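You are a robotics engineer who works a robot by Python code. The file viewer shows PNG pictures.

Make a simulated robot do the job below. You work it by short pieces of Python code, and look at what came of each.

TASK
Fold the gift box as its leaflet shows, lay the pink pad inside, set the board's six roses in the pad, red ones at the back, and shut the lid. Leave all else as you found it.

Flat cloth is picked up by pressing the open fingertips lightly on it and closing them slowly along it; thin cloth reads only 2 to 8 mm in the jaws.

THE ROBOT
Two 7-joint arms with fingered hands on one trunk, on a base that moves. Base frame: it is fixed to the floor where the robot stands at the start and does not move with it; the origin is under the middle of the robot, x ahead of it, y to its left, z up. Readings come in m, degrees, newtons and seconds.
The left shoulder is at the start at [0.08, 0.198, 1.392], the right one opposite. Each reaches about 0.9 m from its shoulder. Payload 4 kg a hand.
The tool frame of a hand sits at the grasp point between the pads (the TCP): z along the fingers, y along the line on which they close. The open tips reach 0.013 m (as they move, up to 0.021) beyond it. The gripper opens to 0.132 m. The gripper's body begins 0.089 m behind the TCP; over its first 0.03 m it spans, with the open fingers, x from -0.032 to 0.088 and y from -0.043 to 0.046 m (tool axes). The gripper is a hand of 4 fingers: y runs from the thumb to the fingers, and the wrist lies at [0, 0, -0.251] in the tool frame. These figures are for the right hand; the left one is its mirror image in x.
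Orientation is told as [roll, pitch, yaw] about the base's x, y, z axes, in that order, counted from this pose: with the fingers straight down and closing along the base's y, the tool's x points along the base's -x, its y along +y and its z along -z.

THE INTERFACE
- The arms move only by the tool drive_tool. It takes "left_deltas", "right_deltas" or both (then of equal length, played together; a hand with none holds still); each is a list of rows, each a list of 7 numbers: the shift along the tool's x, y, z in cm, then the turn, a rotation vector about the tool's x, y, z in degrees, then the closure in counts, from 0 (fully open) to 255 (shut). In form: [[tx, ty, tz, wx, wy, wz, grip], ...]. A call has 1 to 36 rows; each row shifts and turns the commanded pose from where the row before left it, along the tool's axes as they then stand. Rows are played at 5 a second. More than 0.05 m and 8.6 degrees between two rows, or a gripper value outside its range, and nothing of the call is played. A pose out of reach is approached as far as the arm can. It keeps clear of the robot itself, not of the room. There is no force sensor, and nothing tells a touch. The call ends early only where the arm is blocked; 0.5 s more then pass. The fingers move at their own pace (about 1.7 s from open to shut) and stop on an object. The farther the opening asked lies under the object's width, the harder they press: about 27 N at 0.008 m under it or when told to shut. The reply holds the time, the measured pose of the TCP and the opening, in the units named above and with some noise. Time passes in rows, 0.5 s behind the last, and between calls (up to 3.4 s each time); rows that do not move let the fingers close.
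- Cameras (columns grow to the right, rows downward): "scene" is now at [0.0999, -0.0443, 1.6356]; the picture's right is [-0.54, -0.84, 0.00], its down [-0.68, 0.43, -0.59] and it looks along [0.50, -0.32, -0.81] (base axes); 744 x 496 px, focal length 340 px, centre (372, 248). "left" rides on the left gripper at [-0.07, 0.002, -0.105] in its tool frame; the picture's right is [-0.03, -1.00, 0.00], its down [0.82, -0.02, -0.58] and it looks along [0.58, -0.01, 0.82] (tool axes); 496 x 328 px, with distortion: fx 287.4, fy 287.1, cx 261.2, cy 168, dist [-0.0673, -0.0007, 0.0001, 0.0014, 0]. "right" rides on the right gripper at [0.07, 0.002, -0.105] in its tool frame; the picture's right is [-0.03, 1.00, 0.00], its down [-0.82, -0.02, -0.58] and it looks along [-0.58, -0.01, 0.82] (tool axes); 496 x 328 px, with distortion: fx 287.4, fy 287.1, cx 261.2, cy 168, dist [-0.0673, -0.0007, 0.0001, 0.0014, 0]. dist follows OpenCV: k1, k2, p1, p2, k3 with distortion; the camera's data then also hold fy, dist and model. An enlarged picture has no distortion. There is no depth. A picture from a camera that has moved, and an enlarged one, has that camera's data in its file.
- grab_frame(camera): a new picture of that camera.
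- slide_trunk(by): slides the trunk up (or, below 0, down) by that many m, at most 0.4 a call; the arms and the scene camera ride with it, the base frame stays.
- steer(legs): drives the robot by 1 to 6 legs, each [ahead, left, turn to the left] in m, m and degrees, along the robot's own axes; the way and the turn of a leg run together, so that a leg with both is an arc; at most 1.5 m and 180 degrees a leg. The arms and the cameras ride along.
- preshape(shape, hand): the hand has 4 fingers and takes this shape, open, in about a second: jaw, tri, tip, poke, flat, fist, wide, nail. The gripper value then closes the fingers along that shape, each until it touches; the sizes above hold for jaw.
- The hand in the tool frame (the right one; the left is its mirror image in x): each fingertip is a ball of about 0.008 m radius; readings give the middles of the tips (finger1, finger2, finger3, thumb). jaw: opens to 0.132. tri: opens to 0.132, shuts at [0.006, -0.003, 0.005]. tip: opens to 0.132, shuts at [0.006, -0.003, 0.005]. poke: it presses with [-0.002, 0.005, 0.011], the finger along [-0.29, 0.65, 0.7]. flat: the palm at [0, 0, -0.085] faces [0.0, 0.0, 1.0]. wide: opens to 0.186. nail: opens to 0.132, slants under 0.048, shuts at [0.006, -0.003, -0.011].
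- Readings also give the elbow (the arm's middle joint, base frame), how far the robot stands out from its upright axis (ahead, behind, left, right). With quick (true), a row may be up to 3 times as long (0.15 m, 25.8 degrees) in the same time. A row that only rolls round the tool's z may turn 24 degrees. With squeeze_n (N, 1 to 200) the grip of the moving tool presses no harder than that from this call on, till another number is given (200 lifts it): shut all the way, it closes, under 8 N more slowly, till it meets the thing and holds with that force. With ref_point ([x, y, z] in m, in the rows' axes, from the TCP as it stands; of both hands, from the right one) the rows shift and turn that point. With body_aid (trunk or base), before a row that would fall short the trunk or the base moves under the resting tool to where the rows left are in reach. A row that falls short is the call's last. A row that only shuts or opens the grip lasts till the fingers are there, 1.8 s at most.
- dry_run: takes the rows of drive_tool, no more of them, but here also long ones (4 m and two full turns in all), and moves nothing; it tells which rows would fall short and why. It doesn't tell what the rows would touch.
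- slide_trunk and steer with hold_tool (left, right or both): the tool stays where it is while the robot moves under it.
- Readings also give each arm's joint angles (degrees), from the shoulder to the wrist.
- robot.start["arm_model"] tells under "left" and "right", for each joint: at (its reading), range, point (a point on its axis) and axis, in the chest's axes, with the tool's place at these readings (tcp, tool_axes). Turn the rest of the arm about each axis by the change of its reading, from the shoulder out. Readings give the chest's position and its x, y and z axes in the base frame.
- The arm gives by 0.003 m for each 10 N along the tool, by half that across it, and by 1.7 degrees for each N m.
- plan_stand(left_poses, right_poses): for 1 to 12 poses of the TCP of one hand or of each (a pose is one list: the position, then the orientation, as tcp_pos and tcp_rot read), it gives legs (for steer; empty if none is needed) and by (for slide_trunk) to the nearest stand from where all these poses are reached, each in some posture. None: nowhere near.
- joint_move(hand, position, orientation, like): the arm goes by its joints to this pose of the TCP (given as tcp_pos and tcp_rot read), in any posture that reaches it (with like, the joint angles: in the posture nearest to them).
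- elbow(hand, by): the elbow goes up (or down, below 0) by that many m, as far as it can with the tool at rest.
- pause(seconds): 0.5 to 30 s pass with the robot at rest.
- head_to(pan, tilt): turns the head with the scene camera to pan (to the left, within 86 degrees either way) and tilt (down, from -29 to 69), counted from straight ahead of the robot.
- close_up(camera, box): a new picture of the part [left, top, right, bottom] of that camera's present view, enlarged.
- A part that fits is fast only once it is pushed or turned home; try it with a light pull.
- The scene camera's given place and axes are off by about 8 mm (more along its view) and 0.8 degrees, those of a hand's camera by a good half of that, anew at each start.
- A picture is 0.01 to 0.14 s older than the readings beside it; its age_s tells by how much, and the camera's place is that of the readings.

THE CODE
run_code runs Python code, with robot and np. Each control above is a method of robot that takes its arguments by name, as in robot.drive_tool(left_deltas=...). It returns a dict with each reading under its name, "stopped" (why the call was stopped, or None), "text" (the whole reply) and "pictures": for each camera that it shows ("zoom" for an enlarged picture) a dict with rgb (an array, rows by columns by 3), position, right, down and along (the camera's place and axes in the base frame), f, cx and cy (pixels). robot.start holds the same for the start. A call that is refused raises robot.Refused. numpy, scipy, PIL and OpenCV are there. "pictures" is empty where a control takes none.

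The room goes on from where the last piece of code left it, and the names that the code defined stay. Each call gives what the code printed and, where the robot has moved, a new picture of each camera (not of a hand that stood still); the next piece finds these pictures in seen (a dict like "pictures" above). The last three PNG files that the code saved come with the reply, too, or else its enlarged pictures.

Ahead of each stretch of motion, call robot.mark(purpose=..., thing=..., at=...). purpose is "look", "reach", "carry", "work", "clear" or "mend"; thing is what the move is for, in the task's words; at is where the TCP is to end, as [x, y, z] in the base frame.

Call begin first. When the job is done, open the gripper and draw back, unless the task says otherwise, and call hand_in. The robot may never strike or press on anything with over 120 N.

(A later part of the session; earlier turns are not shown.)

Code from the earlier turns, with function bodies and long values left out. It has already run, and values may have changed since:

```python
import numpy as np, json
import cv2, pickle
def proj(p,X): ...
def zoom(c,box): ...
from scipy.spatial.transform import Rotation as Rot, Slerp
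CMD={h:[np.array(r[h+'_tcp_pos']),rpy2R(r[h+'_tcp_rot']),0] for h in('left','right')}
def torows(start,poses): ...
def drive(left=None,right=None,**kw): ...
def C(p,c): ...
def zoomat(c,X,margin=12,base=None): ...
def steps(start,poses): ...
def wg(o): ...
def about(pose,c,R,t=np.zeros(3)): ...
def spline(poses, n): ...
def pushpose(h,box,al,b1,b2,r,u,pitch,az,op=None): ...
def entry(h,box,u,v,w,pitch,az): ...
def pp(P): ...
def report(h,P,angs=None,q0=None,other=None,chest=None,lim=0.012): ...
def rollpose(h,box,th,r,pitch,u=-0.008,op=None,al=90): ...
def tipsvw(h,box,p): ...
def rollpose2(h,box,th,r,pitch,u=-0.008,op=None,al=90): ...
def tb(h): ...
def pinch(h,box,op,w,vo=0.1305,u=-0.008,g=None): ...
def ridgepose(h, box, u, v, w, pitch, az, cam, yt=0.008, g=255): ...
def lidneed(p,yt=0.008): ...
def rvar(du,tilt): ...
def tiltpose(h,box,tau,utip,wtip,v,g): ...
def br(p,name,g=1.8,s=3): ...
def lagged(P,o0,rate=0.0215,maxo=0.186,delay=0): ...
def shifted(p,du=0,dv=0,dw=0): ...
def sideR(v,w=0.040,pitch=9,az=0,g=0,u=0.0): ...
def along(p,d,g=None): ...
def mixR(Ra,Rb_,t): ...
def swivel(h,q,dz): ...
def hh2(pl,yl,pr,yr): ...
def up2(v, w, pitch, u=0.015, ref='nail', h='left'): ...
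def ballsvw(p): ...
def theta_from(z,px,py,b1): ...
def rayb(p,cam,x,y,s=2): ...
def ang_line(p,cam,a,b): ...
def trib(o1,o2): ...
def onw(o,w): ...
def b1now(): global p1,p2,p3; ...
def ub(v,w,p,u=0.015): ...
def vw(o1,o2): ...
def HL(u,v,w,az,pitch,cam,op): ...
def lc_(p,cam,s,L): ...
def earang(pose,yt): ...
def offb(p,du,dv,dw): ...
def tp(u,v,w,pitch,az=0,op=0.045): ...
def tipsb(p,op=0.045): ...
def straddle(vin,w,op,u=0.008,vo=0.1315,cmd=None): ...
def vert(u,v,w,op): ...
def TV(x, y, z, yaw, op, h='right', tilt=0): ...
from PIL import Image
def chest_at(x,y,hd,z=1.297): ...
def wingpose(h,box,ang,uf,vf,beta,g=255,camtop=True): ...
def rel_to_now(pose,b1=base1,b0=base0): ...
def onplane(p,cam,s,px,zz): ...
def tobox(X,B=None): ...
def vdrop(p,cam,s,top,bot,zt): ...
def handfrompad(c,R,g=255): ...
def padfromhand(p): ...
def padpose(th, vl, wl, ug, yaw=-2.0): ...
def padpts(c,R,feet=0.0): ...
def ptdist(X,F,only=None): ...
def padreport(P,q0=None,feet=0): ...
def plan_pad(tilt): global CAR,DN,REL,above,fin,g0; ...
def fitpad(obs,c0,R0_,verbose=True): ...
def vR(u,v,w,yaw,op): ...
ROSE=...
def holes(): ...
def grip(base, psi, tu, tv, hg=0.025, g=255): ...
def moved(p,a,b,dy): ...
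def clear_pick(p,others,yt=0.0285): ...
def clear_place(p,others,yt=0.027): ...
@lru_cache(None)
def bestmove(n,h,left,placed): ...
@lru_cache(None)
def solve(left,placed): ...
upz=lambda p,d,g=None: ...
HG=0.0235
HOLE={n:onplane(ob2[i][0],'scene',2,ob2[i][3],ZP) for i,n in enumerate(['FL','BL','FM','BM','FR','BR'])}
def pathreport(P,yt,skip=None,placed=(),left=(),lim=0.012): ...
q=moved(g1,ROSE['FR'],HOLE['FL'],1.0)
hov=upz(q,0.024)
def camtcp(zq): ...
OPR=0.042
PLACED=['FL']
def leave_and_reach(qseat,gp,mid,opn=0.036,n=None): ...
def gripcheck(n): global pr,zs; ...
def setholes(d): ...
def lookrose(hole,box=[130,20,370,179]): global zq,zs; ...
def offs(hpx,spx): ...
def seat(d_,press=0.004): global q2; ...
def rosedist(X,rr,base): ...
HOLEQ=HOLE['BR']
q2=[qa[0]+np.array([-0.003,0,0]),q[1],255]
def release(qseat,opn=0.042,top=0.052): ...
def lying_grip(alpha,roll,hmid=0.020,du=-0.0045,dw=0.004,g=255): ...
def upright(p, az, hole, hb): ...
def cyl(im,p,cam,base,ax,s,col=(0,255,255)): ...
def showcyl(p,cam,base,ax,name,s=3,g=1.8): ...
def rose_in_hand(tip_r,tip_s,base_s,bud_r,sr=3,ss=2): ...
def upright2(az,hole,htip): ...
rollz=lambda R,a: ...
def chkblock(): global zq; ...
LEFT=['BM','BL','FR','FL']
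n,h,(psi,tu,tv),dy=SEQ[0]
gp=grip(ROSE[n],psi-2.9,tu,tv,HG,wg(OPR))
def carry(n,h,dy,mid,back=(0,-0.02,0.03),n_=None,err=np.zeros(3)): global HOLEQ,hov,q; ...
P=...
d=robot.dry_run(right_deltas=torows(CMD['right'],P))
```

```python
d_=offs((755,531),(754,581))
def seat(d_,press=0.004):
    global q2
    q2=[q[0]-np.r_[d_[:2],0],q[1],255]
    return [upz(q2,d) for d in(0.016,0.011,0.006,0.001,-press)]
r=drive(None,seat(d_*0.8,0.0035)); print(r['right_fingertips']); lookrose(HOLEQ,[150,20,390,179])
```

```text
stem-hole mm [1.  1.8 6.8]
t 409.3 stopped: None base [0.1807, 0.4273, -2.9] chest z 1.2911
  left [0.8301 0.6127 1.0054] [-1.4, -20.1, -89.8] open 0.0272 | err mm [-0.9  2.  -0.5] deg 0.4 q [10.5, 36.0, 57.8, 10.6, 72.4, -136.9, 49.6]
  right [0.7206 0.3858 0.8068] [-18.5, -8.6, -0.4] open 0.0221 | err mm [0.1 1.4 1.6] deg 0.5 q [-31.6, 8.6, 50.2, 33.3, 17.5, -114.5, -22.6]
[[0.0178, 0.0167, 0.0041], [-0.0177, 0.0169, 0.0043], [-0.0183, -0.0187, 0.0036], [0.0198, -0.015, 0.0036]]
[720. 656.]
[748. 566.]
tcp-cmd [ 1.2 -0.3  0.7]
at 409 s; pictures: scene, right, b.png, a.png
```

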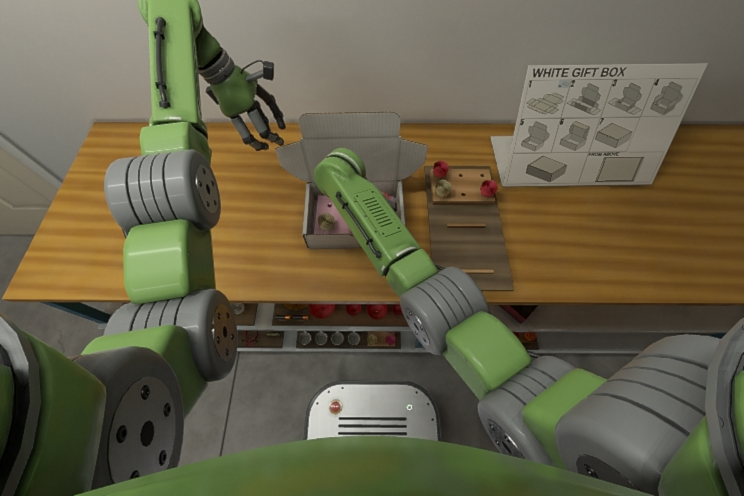

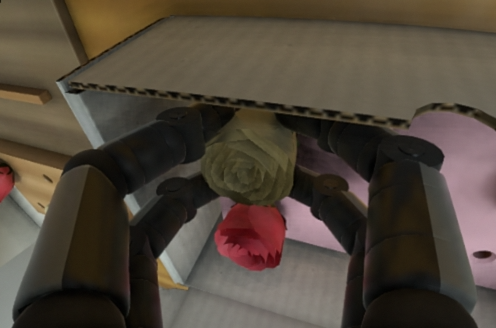

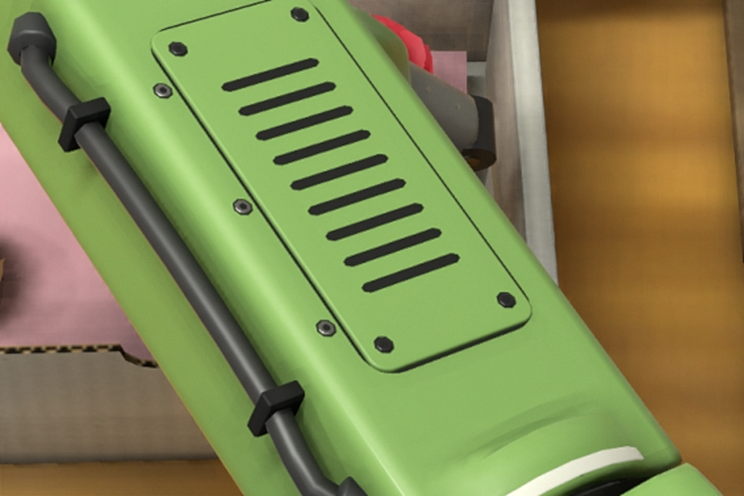

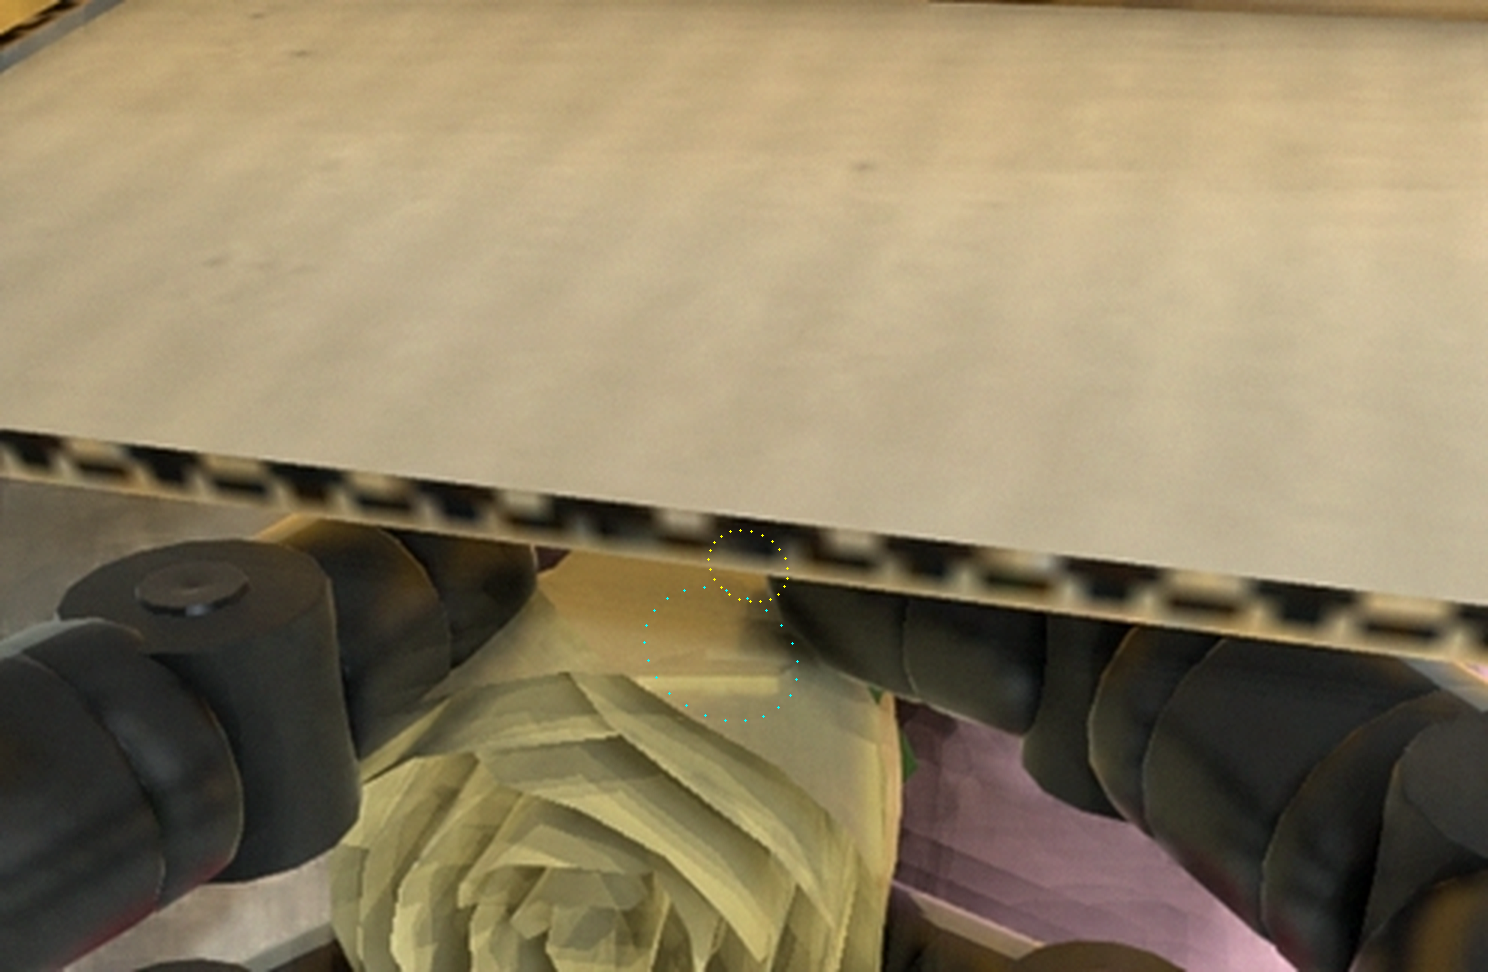

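```python
PLACED.append('FR')
def release_reach(qseat,gp,mid,opn=0.042,n=None):
    A=release(qseat,opn); pre=upz(gp,0.045)
    ks=[[np.array(m[:3]),mixR(A[-1][1],gp[1],m[3]),wg(OPR)] for m in mid]
    return A+spline([A[-1]]+ks+[pre],n)+[upz(gp,d) for d in(0.030,0.016,0.006,0.001,0)]+[[gp[0],gp[1],255]]
n,h='BL','BL'; gp=grip(ROSE[n],-2.9,21,-18,HG,wg(OPR)); gp[0]=gp[0]+np.array([0.0015,-0.001,0])
qq=moved(gp,ROSE[n],HOLE[h],1.5); print(clear_place(qq,PLACED,0.029),clear_place(qq,[],0.029),clear_pick(gp,['FL','FR'],0.029))
P=release_reach(q2,gp,[(0.722,0.36,0.888,0.15),(0.755,0.24,0.893,0.6),(0.83,0.195,0.885,0.92)])
steps(CMD['right'],P); pathreport(P[:-1],None,placed=[x for x in PLACED if x!='FR'],left=[x for x in LEFT if x!=n],lim=0.02)
d=robot.dry_run(right_deltas=torows(CMD['right'],P)); print(d['text'][:100])
```

```text
(np.float64(0.0059383903287204415), 'inL') (np.float64(0.0059383903287204415), 'inL') 0.020381641895955042
max step cm 3.8 deg 5.2
0 [0.72  0.384 0.807] [ -31    9   50   33   18 -114  -23] e0.0 g0.08 {'front': 7, 'topR': 8, 'inR': 7} rose 0.028 hh 0.11
1 [0.72  0.384 0.807] [ -31    9   50   33   18 -114  -23] e0.0 g0.08 {'front': 7, 'topR': 8, 'inR': 7} rose 0.028 hh 0.11
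2 [0.72  0.384 0.807] [ -31    9   50   33   18 -114  -23] e0.0 g0.08 {'front': 7, 'topR': 8, 'inR': 7} rose 0.028 hh 0.11
3 [0.72  0.384 0.812] [ -31    9   51   33   18 -115  -23] e0.0 g0.08 {'front': 8, 'topR': 8, 'inR': 8} rose 0.028 hh 0.11
4 [0.72  0.384 0.82 ] [ -31    8   52   33   19 -117  -23] e0.0 g0.07 {'front': 11, 'topR': 11, 'inR': 10} rose 0.029 hh 0.11
5 [0.72  0.384 0.831] [ -31    8   54   34   20 -119  -22] e0.0 g0.07 {'front': 12, 'topR': 11, 'inR': 10} rose 0.029 hh 0.11
6 [0.72  0.384 0.844] [ -31    7   56   34   22 -121  -21] e0.0 g0.07 {'front': 15, 'topR': 14, 'inR': 14} rose 0.031 hh 0.11
7 [0.72  0.384 0.859] [ -31    7   58   34   23 -124  -20] e0.0 g0.06 {'front': 19} rose 0.039 hh 0.11
8 [0.722 0.362 0.887] [ -27   -1   66   40   28 -126  -23] e0.0 g-0.00 {} rose 0.057 hh 0.14
9 [0.726 0.332 0.89 ] [ -21   -6   68   46   31 -123  -30] e0.0 g-0.04 {} rose 0.062 hh 0.18
10 [0.734 0.295 0.892] [ -14   -9   68   50   34 -120  -37] e0.0 g-0.04 {} rose 0.075 hh 0.23
11 [0.746 0.259 0.893] [  -7   -9   67   52   38 -117  -44] e0.0 g-0.02 {} rose 0.069 hh 0.27
12 [0.76  0.233 0.893] [  -1   -7   65   51   43 -115  -51] e0.0 g-0.00 {} rose 0.062 hh 0.31
13 [0.789 0.21  0.891] [   4    0   60   47   47 -111  -57] e0.0 g-0.00 {} rose 0.055 hh 0.33
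14 [0.823 0.196 0.886] [   8   10   53   41   50 -105  -63] e0.0 g-0.02 {} rose 0.044 hh 0.35
15 [0.853 0.197 0.877] [  8  18  45  36  50 -99 -67] e0.0 g-0.04 {} rose 0.036 hh 0.35
16 [0.882 0.21  0.858] [  7  28  35  31  48 -91 -71] e0.0 g-0.06 {} rose 0.033 hh 0.34
17 [0.882 0.21  0.843] [  7  29  32  30  47 -89 -73] e0.0 g-0.06 {} rose 0.030 hh 0.35
18 [0.882 0.21  0.829] [  7  30  30  29  46 -86 -75] e0.0 g-0.06 {} rose 0.027 hh 0.35
19 [0.882 0.21  0.819] [  7  31  28  29  46 -84 -76] e0.0 g-0.06 {} rose 0.023 hh 0.36
20 [0.882 0.21  0.814] [  7  32  27  28  45 -83 -77] e0.0 g-0.06 {} rose 0.021 hh 0.36
21 [0.882 0.21  0.813] [  7  32  27  28  45 -83 -77] e0.0 g-0.06 {} rose 0.020 hh 0.36
every row is in reach
right fingertips at the last pose, as now bent (base frame): [[0.866, 0.23, 0.
at 409 s; pictures: scene
```

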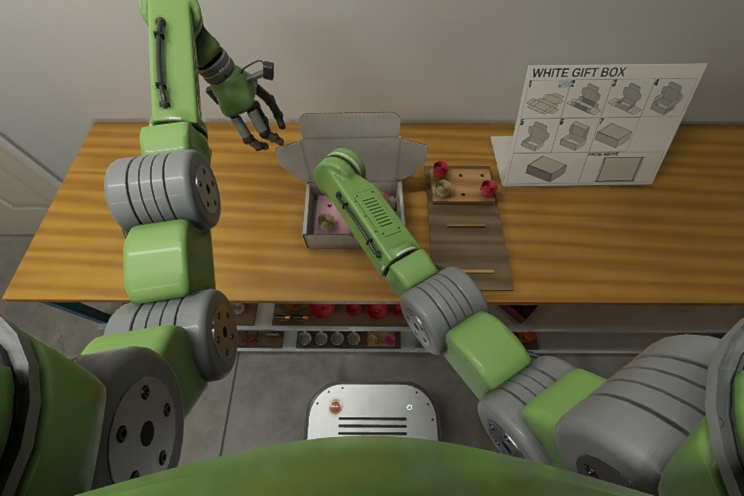

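```python
gp=grip(ROSE[n],-2.9,20.5,-16.5,0.024,wg(0.040)); gp[0]=gp[0]+np.array([0.002,-0.001,0])
P=release_reach(q2,gp,[(0.722,0.36,0.888,0.15),(0.755,0.24,0.893,0.6),(0.83,0.195,0.885,0.92)])
d=robot.dry_run(right_deltas=torows(CMD['right'],P)); assert 'every row is in reach' in d['text'],d['text']
robot.mark(purpose='reach',thing='red rose',at=[float(x) for x in gp[0]])
r=drive(None,P); gripcheck(n)
```

```text
t 415.6 stopped: None base [0.1807, 0.4273, -2.9] chest z 1.2919
  left [0.8319 0.6124 1.0058] [-1.2, -20.0, -89.7] open 0.0272 | err mm [ 0.9  1.7 -0.1] deg 0.2 q [10.6, 35.8, 58.2, 10.5, 72.5, -137.0, 49.7]
  right [0.8834 0.21   0.8148] [17.2, -18.9, -5.8] open 0.026 | err mm [ 0.4 -0.2  1.7] deg 0.3 q [5.9, 29.2, 30.8, 27.6, 43.4, -83.5, -75.4]
[[0.0185, 0.0204, 0.0045], [-0.0173, 0.0184, 0.0056], [-0.0184, -0.0198, 0.0043], [0.0193, -0.0195, 0.0047]]
[[-0.015   0.0202  0.0254]
 [ 0.0191  0.0151  0.0355]
 [ 0.0197 -0.022   0.0263]
 [-0.0157 -0.018   0.0138]] [0.0251 0.0244 0.0295 0.0239]
[-0.0006 -0.0005  0.0015]
at 416 s; pictures: scene, right, b.png, a.png
```

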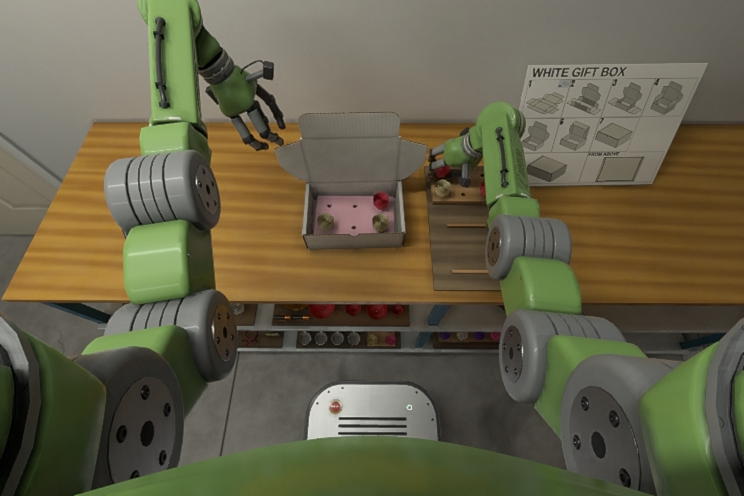

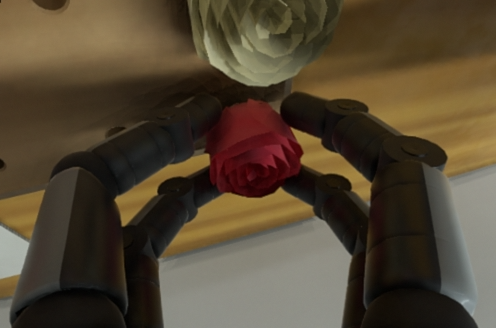

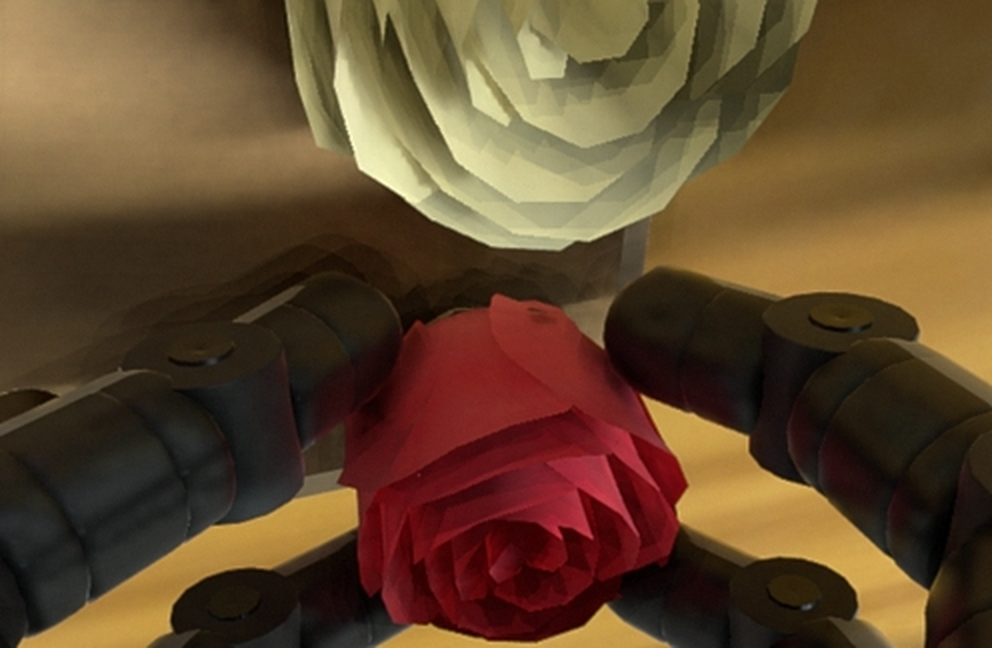

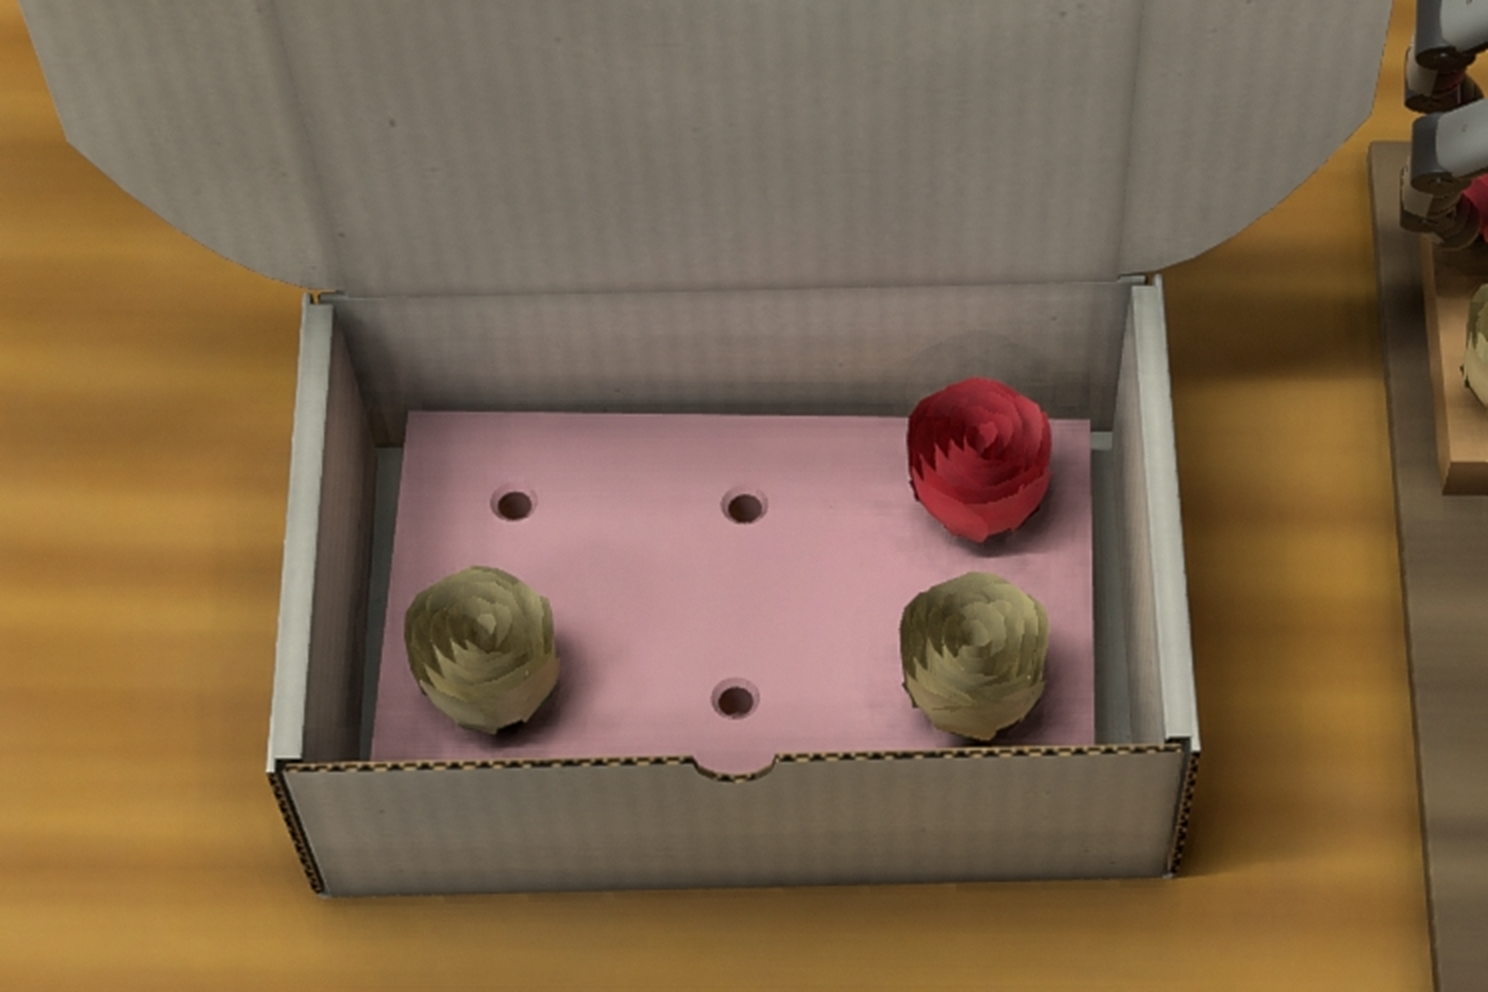

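```python
setholes({'BL':(514,502),'BM':(744,505),'FM':(735,698)})
LEFT.remove('BL')
P=carry('BL','BL',1.5,[(0.825,0.195,0.897,0.3),(0.765,0.26,0.899,0.7),(0.765,0.41,0.892,1)],(-0.008,-0.02,0.025),err=np.array([0,-0.0003,0.001]))
steps(CMD['right'],P); pathreport(P,0.0195,placed=PLACED,left=LEFT,lim=0.02)
d=robot.dry_run(right_deltas=torows(CMD['right'],P)); assert 'every row is in reach' in d['text'],d['text']
```

```text
BL [0.4 0.2 0. ] BM [0.4 0.2 0. ] FM [0.5 0.2 0. ] 
max step cm 3.9 deg 0.2
0 [0.883 0.21  0.818] [  6  30  30  27  44 -83 -76] e0.0 g-0.05 {} rose 0.019 hh 0.36
1 [0.883 0.21  0.828] [  6  30  32  27  44 -85 -74] e0.0 g-0.05 {} rose 0.023 hh 0.36
2 [0.883 0.21  0.843] [  6  29  35  28  45 -88 -73] e0.0 g-0.05 {} rose 0.026 hh 0.35
3 [0.882 0.21  0.876] [  6  27  40  29  47 -94 -69] e0.0 g-0.05 {} rose 0.041 hh 0.34
4 [0.851 0.2   0.892] [   8   17   50   34   50 -101  -66] e0.0 g-0.04 {} rose 0.047 hh 0.35
5 [0.816 0.197 0.897] [   9    6   58   40   53 -106  -64] e0.0 g-0.02 {} rose 0.053 hh 0.35
6 [0.785 0.219 0.899] [   7   -4   64   47   54 -109  -60] e0.0 g0.01 {} rose 0.058 hh 0.33
7 [0.766 0.253 0.899] [   3  -10   67   51   53 -109  -56] e0.0 g0.01 {} rose 0.065 hh 0.30
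8 [0.765 0.284 0.899] [  -1  -11   67   52   51 -107  -53] e0.0 g-0.00 {} rose 0.073 hh 0.27
9 [0.765 0.319 0.898] [  -6  -11   67   52   48 -106  -50] e0.0 g-0.02 {} rose 0.071 hh 0.24
10 [0.765 0.356 0.896] [ -11  -10   66   51   46 -104  -46] e0.0 g-0.03 {} rose 0.060 hh 0.20
11 [0.765 0.392 0.893] [ -15   -8   65   50   43 -102  -43] e0.0 g-0.04 {} rose 0.050 hh 0.17
12 [0.767 0.427 0.89 ] [-20  -5  63  48  40 -99 -41] e0.0 g-0.03 {} rose 0.050 hh 0.14
13 [0.777 0.461 0.882] [-23   1  59  44  37 -96 -39] e0.0 g0.01 {} rose 0.056 hh 0.11
14 [0.789 0.491 0.87 ] [-26   8  53  40  34 -91 -39] e0.0 g0.06 {'lid': 15} rose 0.042 hh 0.09
15 [0.798 0.512 0.844] [-28  14  46  36  31 -85 -40] e0.0 g0.11 {'back': 7, 'lid': 6, 'topL': 19, 'inL': 19} rose 0.029 hh 0.08
16 [0.798 0.512 0.836] [-28  14  45  36  31 -83 -41] e0.0 g0.11 {'back': 6, 'lid': 6, 'topL': 18, 'inL': 17} rose 0.027 hh 0.08
17 [0.798 0.512 0.831] [-28  14  44  36  30 -82 -41] e0.0 g0.11 {'back': 6, 'lid': 8, 'topL': 17, 'inL': 17} rose 0.025 hh 0.08
18 [0.798 0.512 0.83 ] [-28  14  44  35  30 -82 -41] e0.0 g0.11 {'back': 6, 'lid': 8, 'topL': 16, 'inL': 16} rose 0.025 hh 0.08
at 416 s; pictures: scene
```

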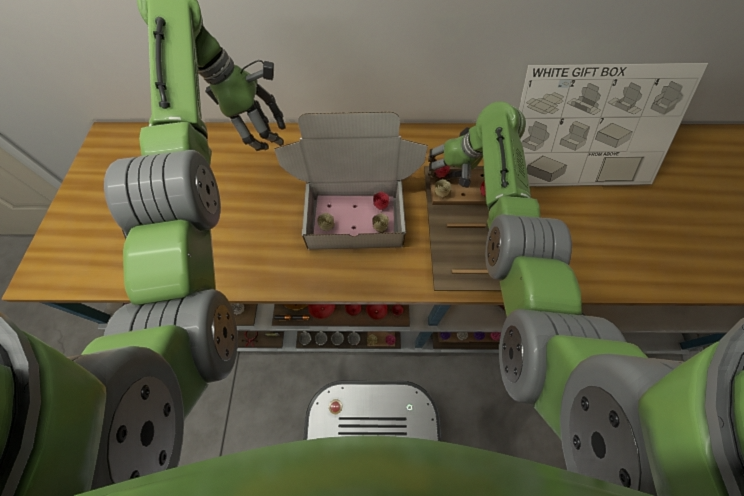

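```python
robot.mark(purpose='carry',thing='red rose',at=[float(x) for x in q[0]])
r=drive(None,P); lookrose(HOLEQ,[130,10,370,169])
```

```text
t 420.5 stopped: None base [0.1807, 0.4273, -2.9] chest z 1.2891
  left [0.8321 0.6126 1.0054] [-1.3, -20.1, -89.7] open 0.0272 | err mm [ 1.1  1.9 -0.5] deg 0.3 q [10.5, 36.1, 58.2, 10.3, 72.6, -137.2, 49.9]
  right [0.7977 0.5127 0.8298] [17.2, -19.2, -4.3] open 0.0253 | err mm [-0.2  0.3 -0.3] deg 0.4 q [-28.1, 13.3, 45.8, 35.5, 29.9, -82.4, -40.6]
[659. 488.]
[662. 538.]
tcp-cmd [-0.1 -1.3 -1.4]
at 421 s; pictures: scene, right, b.png, a.png
```

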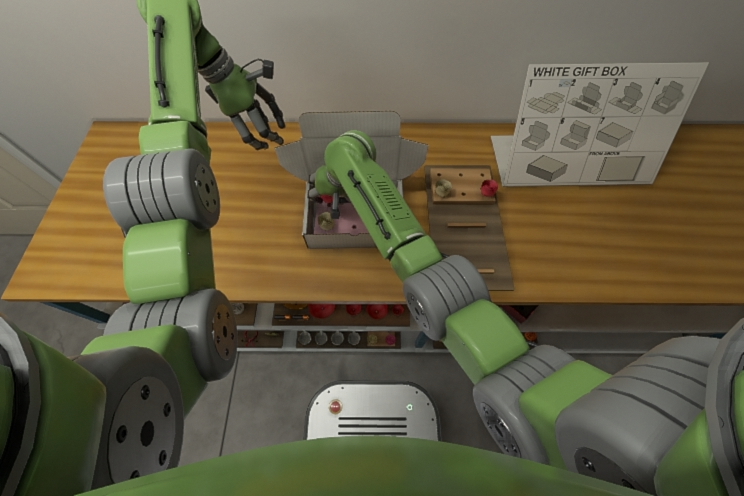

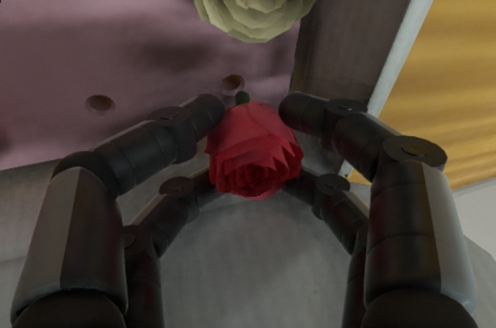

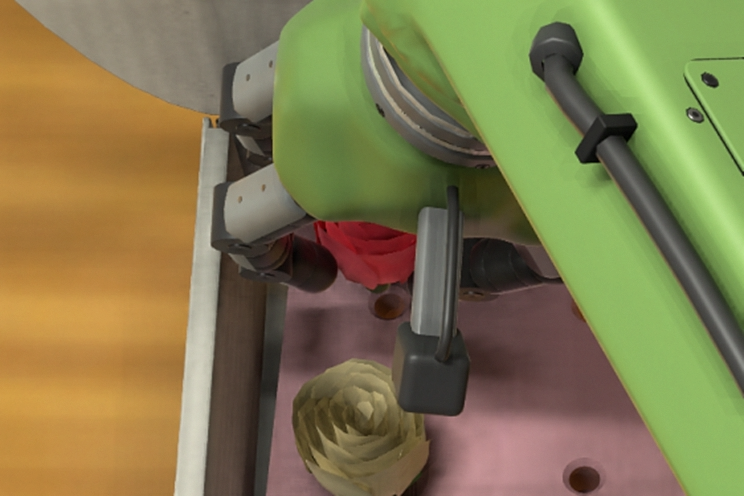

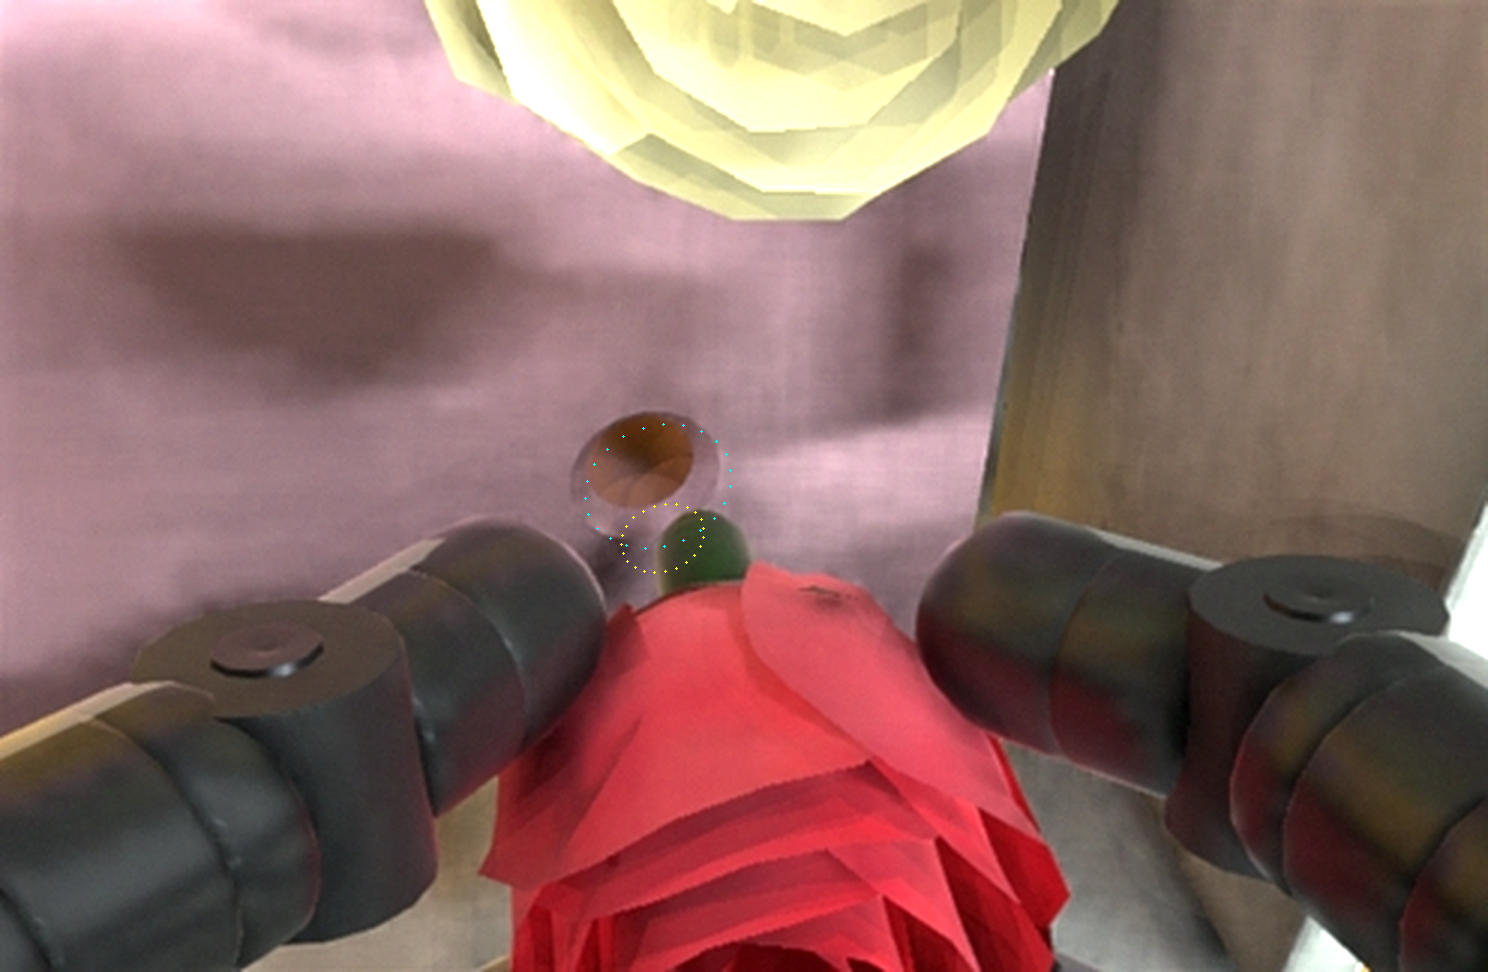

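```python
d_=offs((645,473),(703,543))
tipc=HOLEQ+np.array([0,0,-0.0117])+np.r_[d_[:2],0]
Rc=Rot.from_euler('x',-3,degrees=True).as_matrix()
qn=about(q,tipc,Rc); q=[qn[0]-np.r_[d_[:2],0],qn[1],255]; print(q[0],clear_place(q,PLACED,0.029))
r=drive(None,[upz(q,0.018),upz(q,0.016)]); lookrose(HOLEQ,[170,40,320,139])
```

```text
stem-hole mm [3.3 3.4 6.9]
[0.7946 0.5111 0.8103] (np.float64(0.005699337780917024), 'inL')
t 421.4 stopped: None base [0.1807, 0.4273, -2.9] chest z 1.2891
  left [0.8321 0.6125 1.0054] [-1.2, -20.1, -89.7] open 0.0272 | err mm [ 1.1  1.8 -0.5] deg 0.3 q [10.5, 36.1, 58.2, 10.3, 72.6, -137.2, 49.9]
  right [0.7933 0.5117 0.8273] [14.3, -19.1, -3.2] open 0.0254 | err mm [-1.3  0.6  1. ] deg 0.1 q [-29.2, 13.7, 45.7, 34.8, 27.4, -83.6, -39.0]
[726. 546.]
[721. 587.]
tcp-cmd [ 0.1 -0.9 -1.1]
at 421 s; pictures: scene, right, b.png, a.png
```

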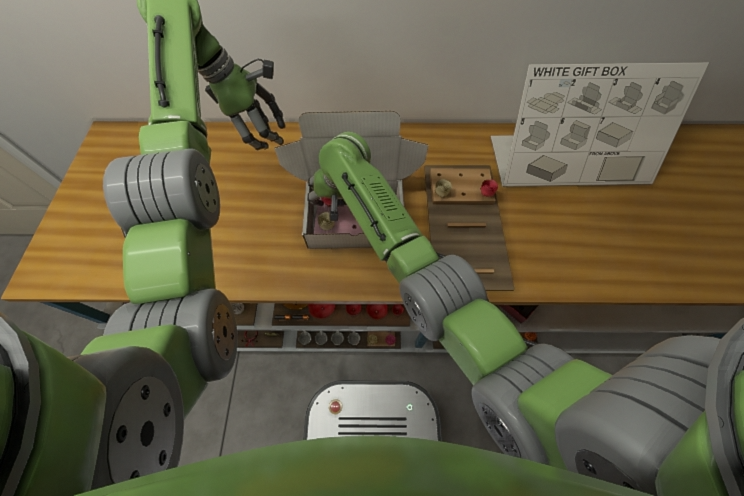

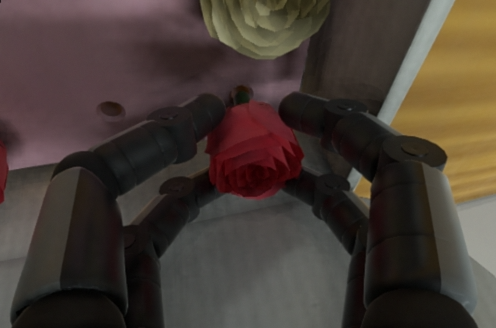

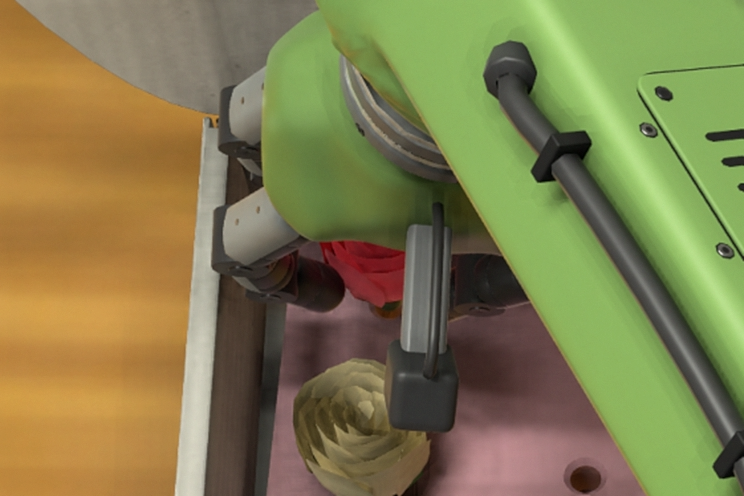

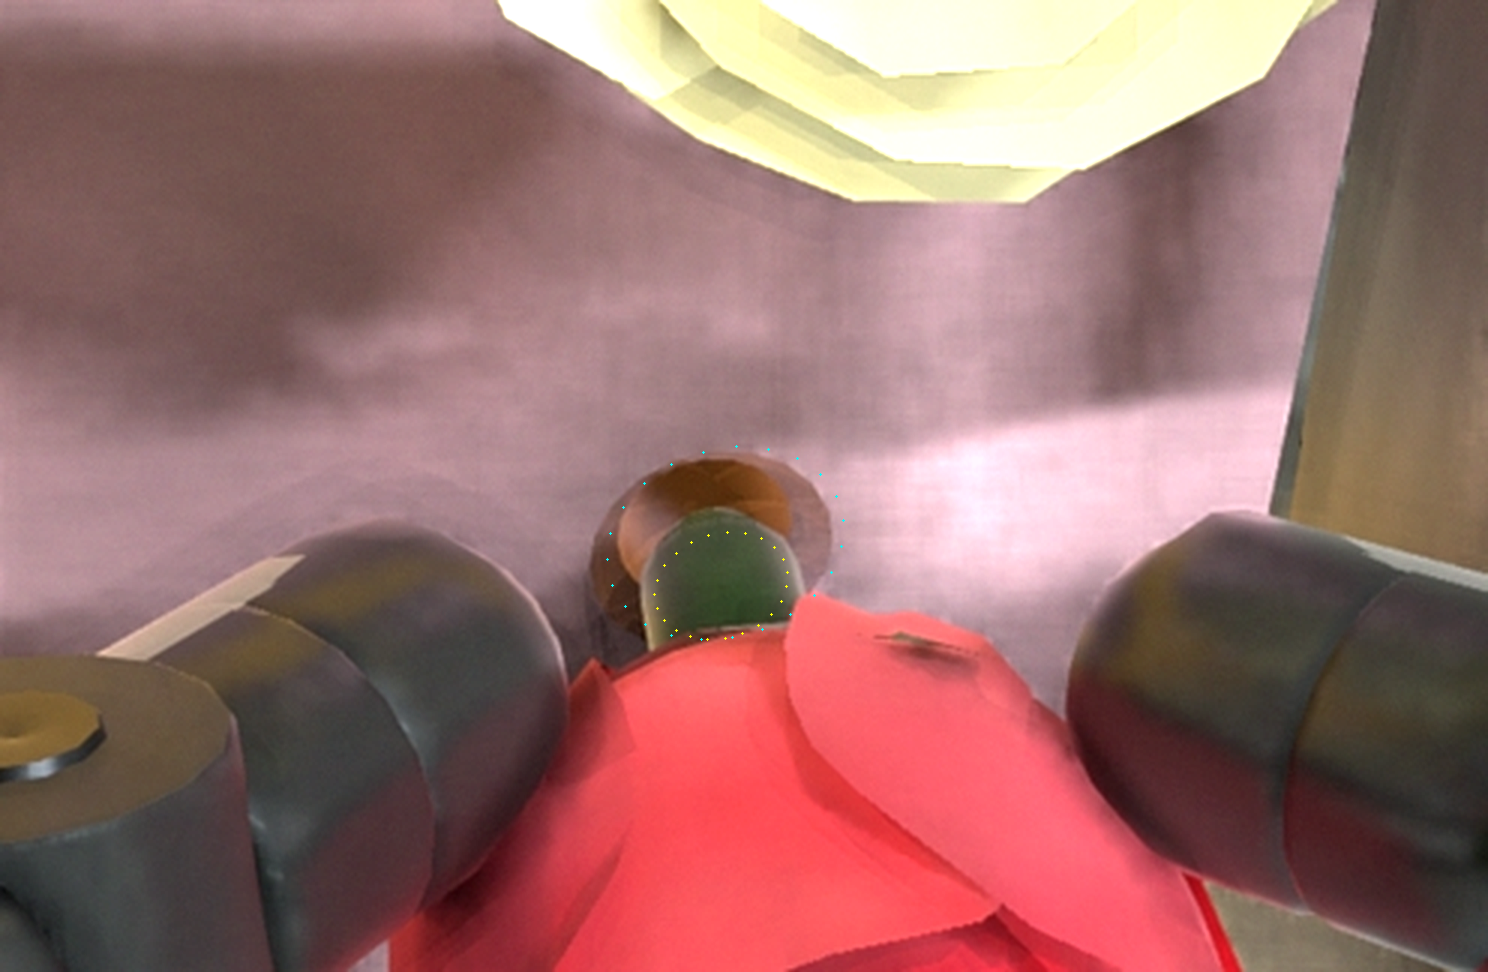

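```python
qa=[q[0]+np.array([0.0008,-0.0003,0]),q[1],255]; q2=[qa[0]+np.array([-0.003,0,0]),q[1],255]
P=[upz(qa,0.011),upz(qa,0.006),[(qa[0]+q2[0])/2+[0,0,0.003],q[1],255],upz(q2,0.0),upz(q2,-0.0045)]
r=drive(None,P); print(r['right_fingertips']); lookrose(HOLEQ,[130,10,370,169])
```

```text
t 422.9 stopped: None base [0.1807, 0.4273, -2.9] chest z 1.29
  left [0.8316 0.6125 1.0056] [-1.2, -20.1, -89.7] open 0.0272 | err mm [ 0.6  1.8 -0.3] deg 0.3 q [10.5, 36.2, 58.1, 10.3, 72.6, -137.1, 49.9]
  right [0.7919 0.5114 0.8069] [14.3, -19.3, -3.4] open 0.0252 | err mm [-0.5  0.6  1.1] deg 0.2 q [-29.3, 14.4, 43.1, 34.1, 26.2, -80.2, -40.3]
[[0.0177, 0.0188, 0.005], [-0.0173, 0.0184, 0.0056], [-0.0179, -0.0179, 0.0036], [0.0185, -0.0184, 0.0047]]
[733. 682.]
[697. 560.]
tcp-cmd [0.9 0.3 1.7]
at 423 s; pictures: scene, right, b.png, a.png
```

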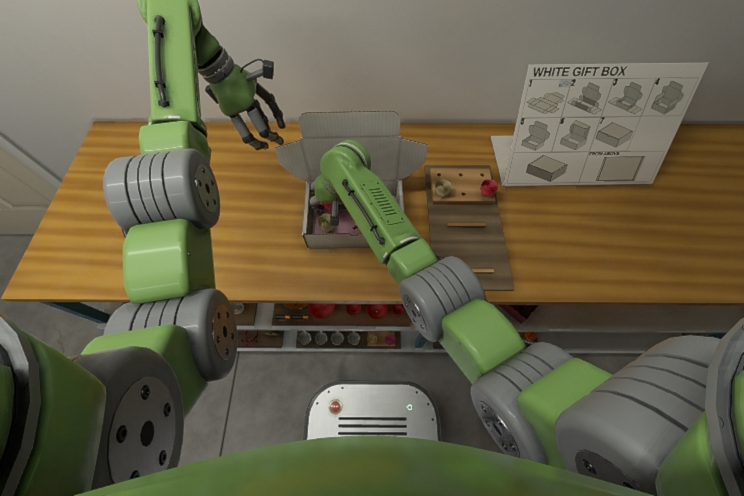

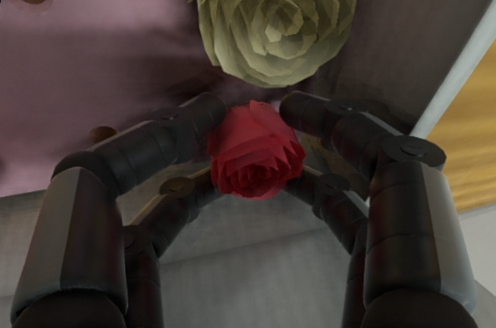

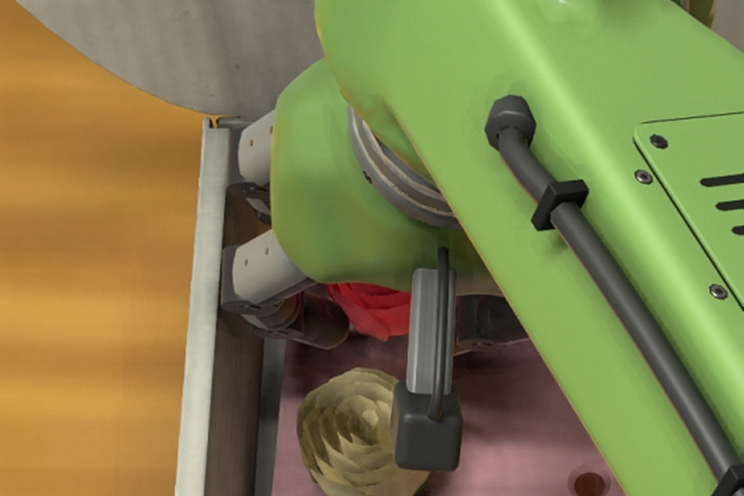

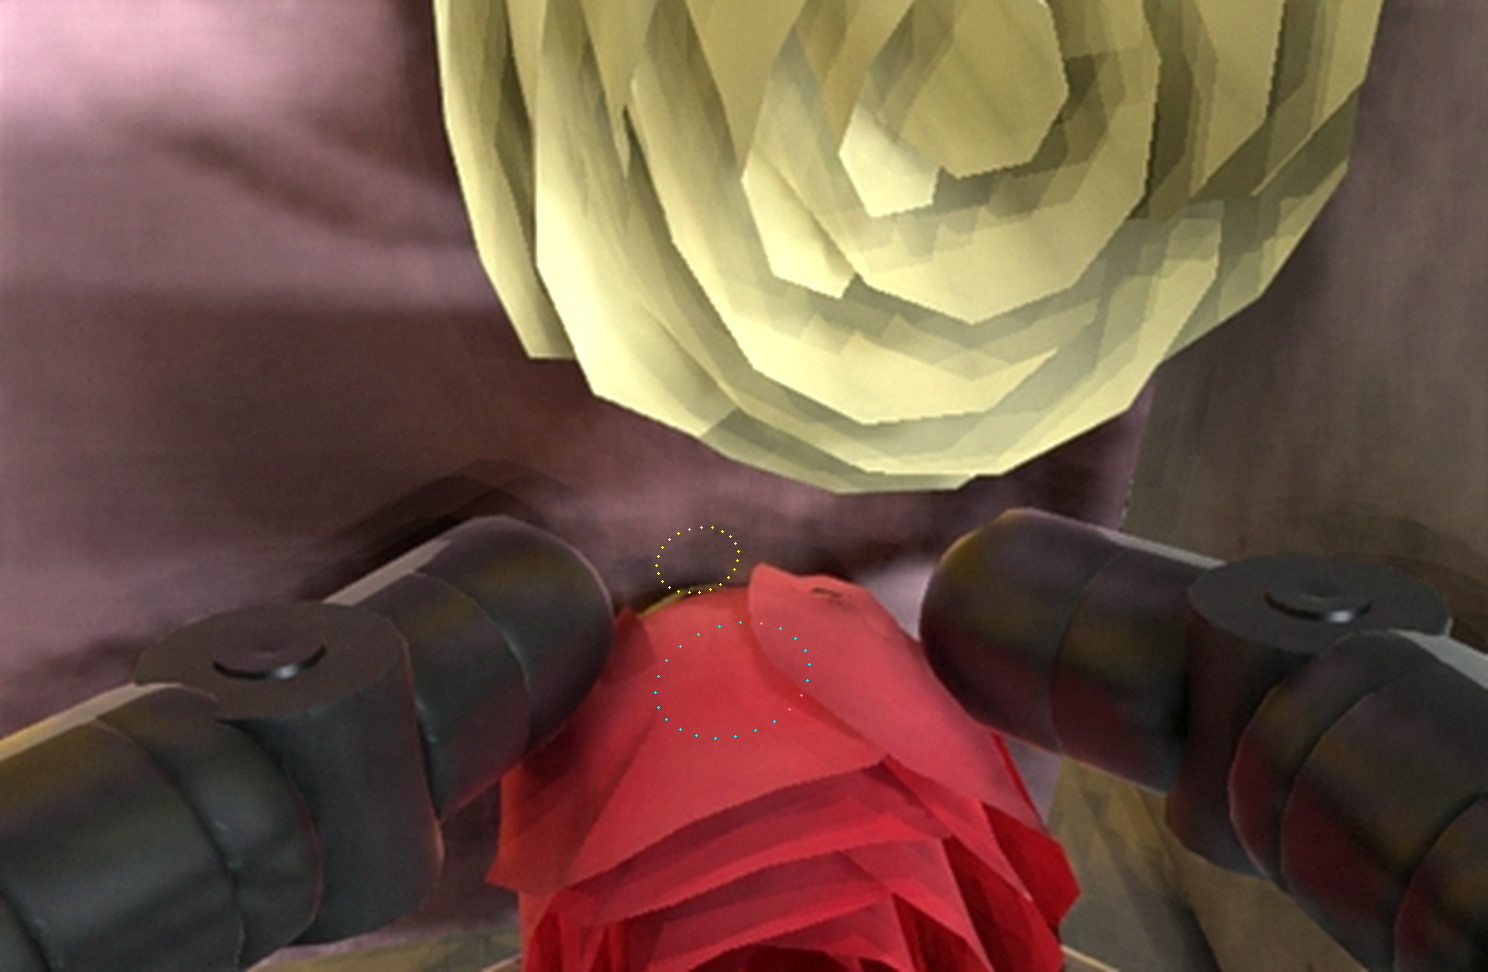

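```python
import inspect
PLACED.append('BL') if 'BL' not in PLACED else None
print(HOLE)
zb=zoomat('scene',[ROSE[n]+[a,b,c_] for n in('FR','FL','BR') for a in(-.03,.03) for b in(-.04,.04) for c_ in(0,.06)],10)
im=np.array(Image.fromarray(zb['rgb']).resize((zb['rgb'].shape[1]*2,zb['rgb'].shape[0]*2),Image.LANCZOS))
for n in ROSE:
    for dz in (0,0.04):
        p_=proj(C(zb,'scene'),[ROSE[n]+[0,0,dz]])[0]*2; cv2.circle(im,tuple(int(x) for x in p_),3,(0,255,255) if dz==0 else (0,255,0),-1)
Image.fromarray(im).save('a.png')
zs=zoom('scene',[280,150,430,260]); br(zs,'b.png',1.2,2)
gp=grip(ROSE['FR']+[0.001,-0.002,0],-2.9,14,0,HG,wg(OPR))
P=release_reach(q2,gp,[(0.765,0.43,0.886,0.2),(0.755,0.26,0.89,0.6),(0.785,0.13,0.88,0.95)])
print(len(P)); pathreport(P,None,placed=['FL','BR','FR'],left=['FL'])
```

```text
{'FL': array([0.7313, 0.5189, 0.781 ]), 'BL': array([0.7973, 0.5149, 0.781 ]), 'FM': array([0.7276, 0.4514, 0.781 ]), 'BM': array([0.7931, 0.4474, 0.781 ]), 'FR': array([0.7227, 0.3837, 0.781 ]), 'BR': array([0.7883, 0.3796, 0.781 ])}
27
0 [0.792 0.511 0.809] [-29  15  42  33  27 -80 -41] e0.0 g0.13 {'back': 11, 'topL': 8, 'inL': 6} rose 0.016 hh 0.09
1 [0.792 0.511 0.809] [-29  15  42  33  27 -80 -41] e0.0 g0.13 {'back': 11, 'topL': 8, 'inL': 6} rose 0.016 hh 0.09
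2 [0.792 0.511 0.809] [-29  15  42  33  27 -80 -41] e0.0 g0.13 {'back': 11, 'topL': 8, 'inL': 6} rose 0.016 hh 0.09
3 [0.792 0.511 0.814] [-29  15  43  34  27 -81 -40] e0.0 g0.12 {'back': 11, 'topL': 7, 'inL': 6} rose 0.017 hh 0.09
4 [0.792 0.511 0.822] [-29  15  44  34  27 -82 -40] e0.0 g0.12 {'back': 11, 'topL': 8, 'inL': 7} rose 0.020 hh 0.08
5 [0.792 0.511 0.833] [-29  14  46  35  28 -84 -39] e0.0 g0.12 {'back': 11, 'topL': 11, 'inL': 10} rose 0.023 hh 0.08
6 [0.792 0.511 0.846] [-29  14  48  35  29 -87 -38] e0.0 g0.11 {'lid': 11} rose 0.029 hh 0.07
7 [0.792 0.511 0.861] [-29  13  50  35  30 -89 -37] e0.0 g0.11 {'lid': 12} rose 0.036 hh 0.07
8 [0.779 0.481 0.874] [-27   6  56  39  32 -95 -36] e0.0 g0.05 {} rose 0.043 hh 0.09
9 [0.769 0.45  0.883] [ -24    1   61   43   34 -100  -36] e0.0 g0.00 {} rose 0.048 hh 0.11
10 [0.764 0.417 0.887] [ -21   -3   64   45   36 -103  -38] e0.0 g-0.02 {} rose 0.043 hh 0.14
11 [0.76  0.384 0.888] [ -18   -6   66   47   38 -105  -40] e0.0 g-0.03 {} rose 0.047 hh 0.17
12 [0.758 0.35  0.889] [ -14   -8   68   48   39 -108  -42] e0.0 g-0.03 {} rose 0.055 hh 0.20
13 [0.756 0.315 0.89 ] [ -10  -10   69   49   40 -110  -45] e0.0 g-0.03 {} rose 0.059 hh 0.23
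14 [0.755 0.281 0.89 ] [  -6  -10   69   49   41 -111  -48] e0.0 g-0.02 {} rose 0.065 hh 0.26
15 [0.755 0.247 0.89 ] [  -2  -10   69   49   42 -112  -50] e0.0 g-0.01 {} rose 0.060 hh 0.30
16 [0.76  0.212 0.889] [   1   -7   68   48   42 -113  -54] e0.0 g0.00 {} rose 0.062 hh 0.33
17 [0.768 0.178 0.886] [   5   -4   65   46   42 -113  -57] e0.0 g0.01 {} rose 0.056 hh 0.35
18 [0.779 0.145 0.882] [   8    1   62   43   40 -112  -61] e0.0 g-0.00 {} rose 0.057 hh 0.38
19 [0.792 0.118 0.876] [  10    7   57   40   39 -109  -65] e0.0 g-0.02 {} rose 0.064 hh 0.40
20 [0.811 0.094 0.858] [  12   15   49   35   36 -104  -69] e0.0 g-0.06 {} rose 0.070 hh 0.41
21 [0.811 0.094 0.843] [  12   16   47   35   35 -101  -71] e0.0 g-0.06 {} rose 0.064 hh 0.42
22 [0.811 0.094 0.829] [ 12  16  45  35  34 -99 -72] e0.0 g-0.06 {} rose 0.060 hh 0.42
23 [0.811 0.094 0.819] [ 12  16  43  35  33 -97 -73] e0.0 g-0.06 {} rose 0.058 hh 0.42
24 [0.811 0.094 0.814] [ 12  17  42  34  33 -96 -73] e0.0 g-0.06 {} rose 0.057 hh 0.42
25 [0.811 0.094 0.813] [ 12  17  42  34  33 -96 -73] e0.0 g-0.06 {} rose 0.057 hh 0.42
26 [0.811 0.094 0.813] [ 12  17  42  34  33 -96 -73] e0.0 g-0.06 {} rose 0.065 hh 0.42
at 423 s; pictures: a.png, b.png
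```

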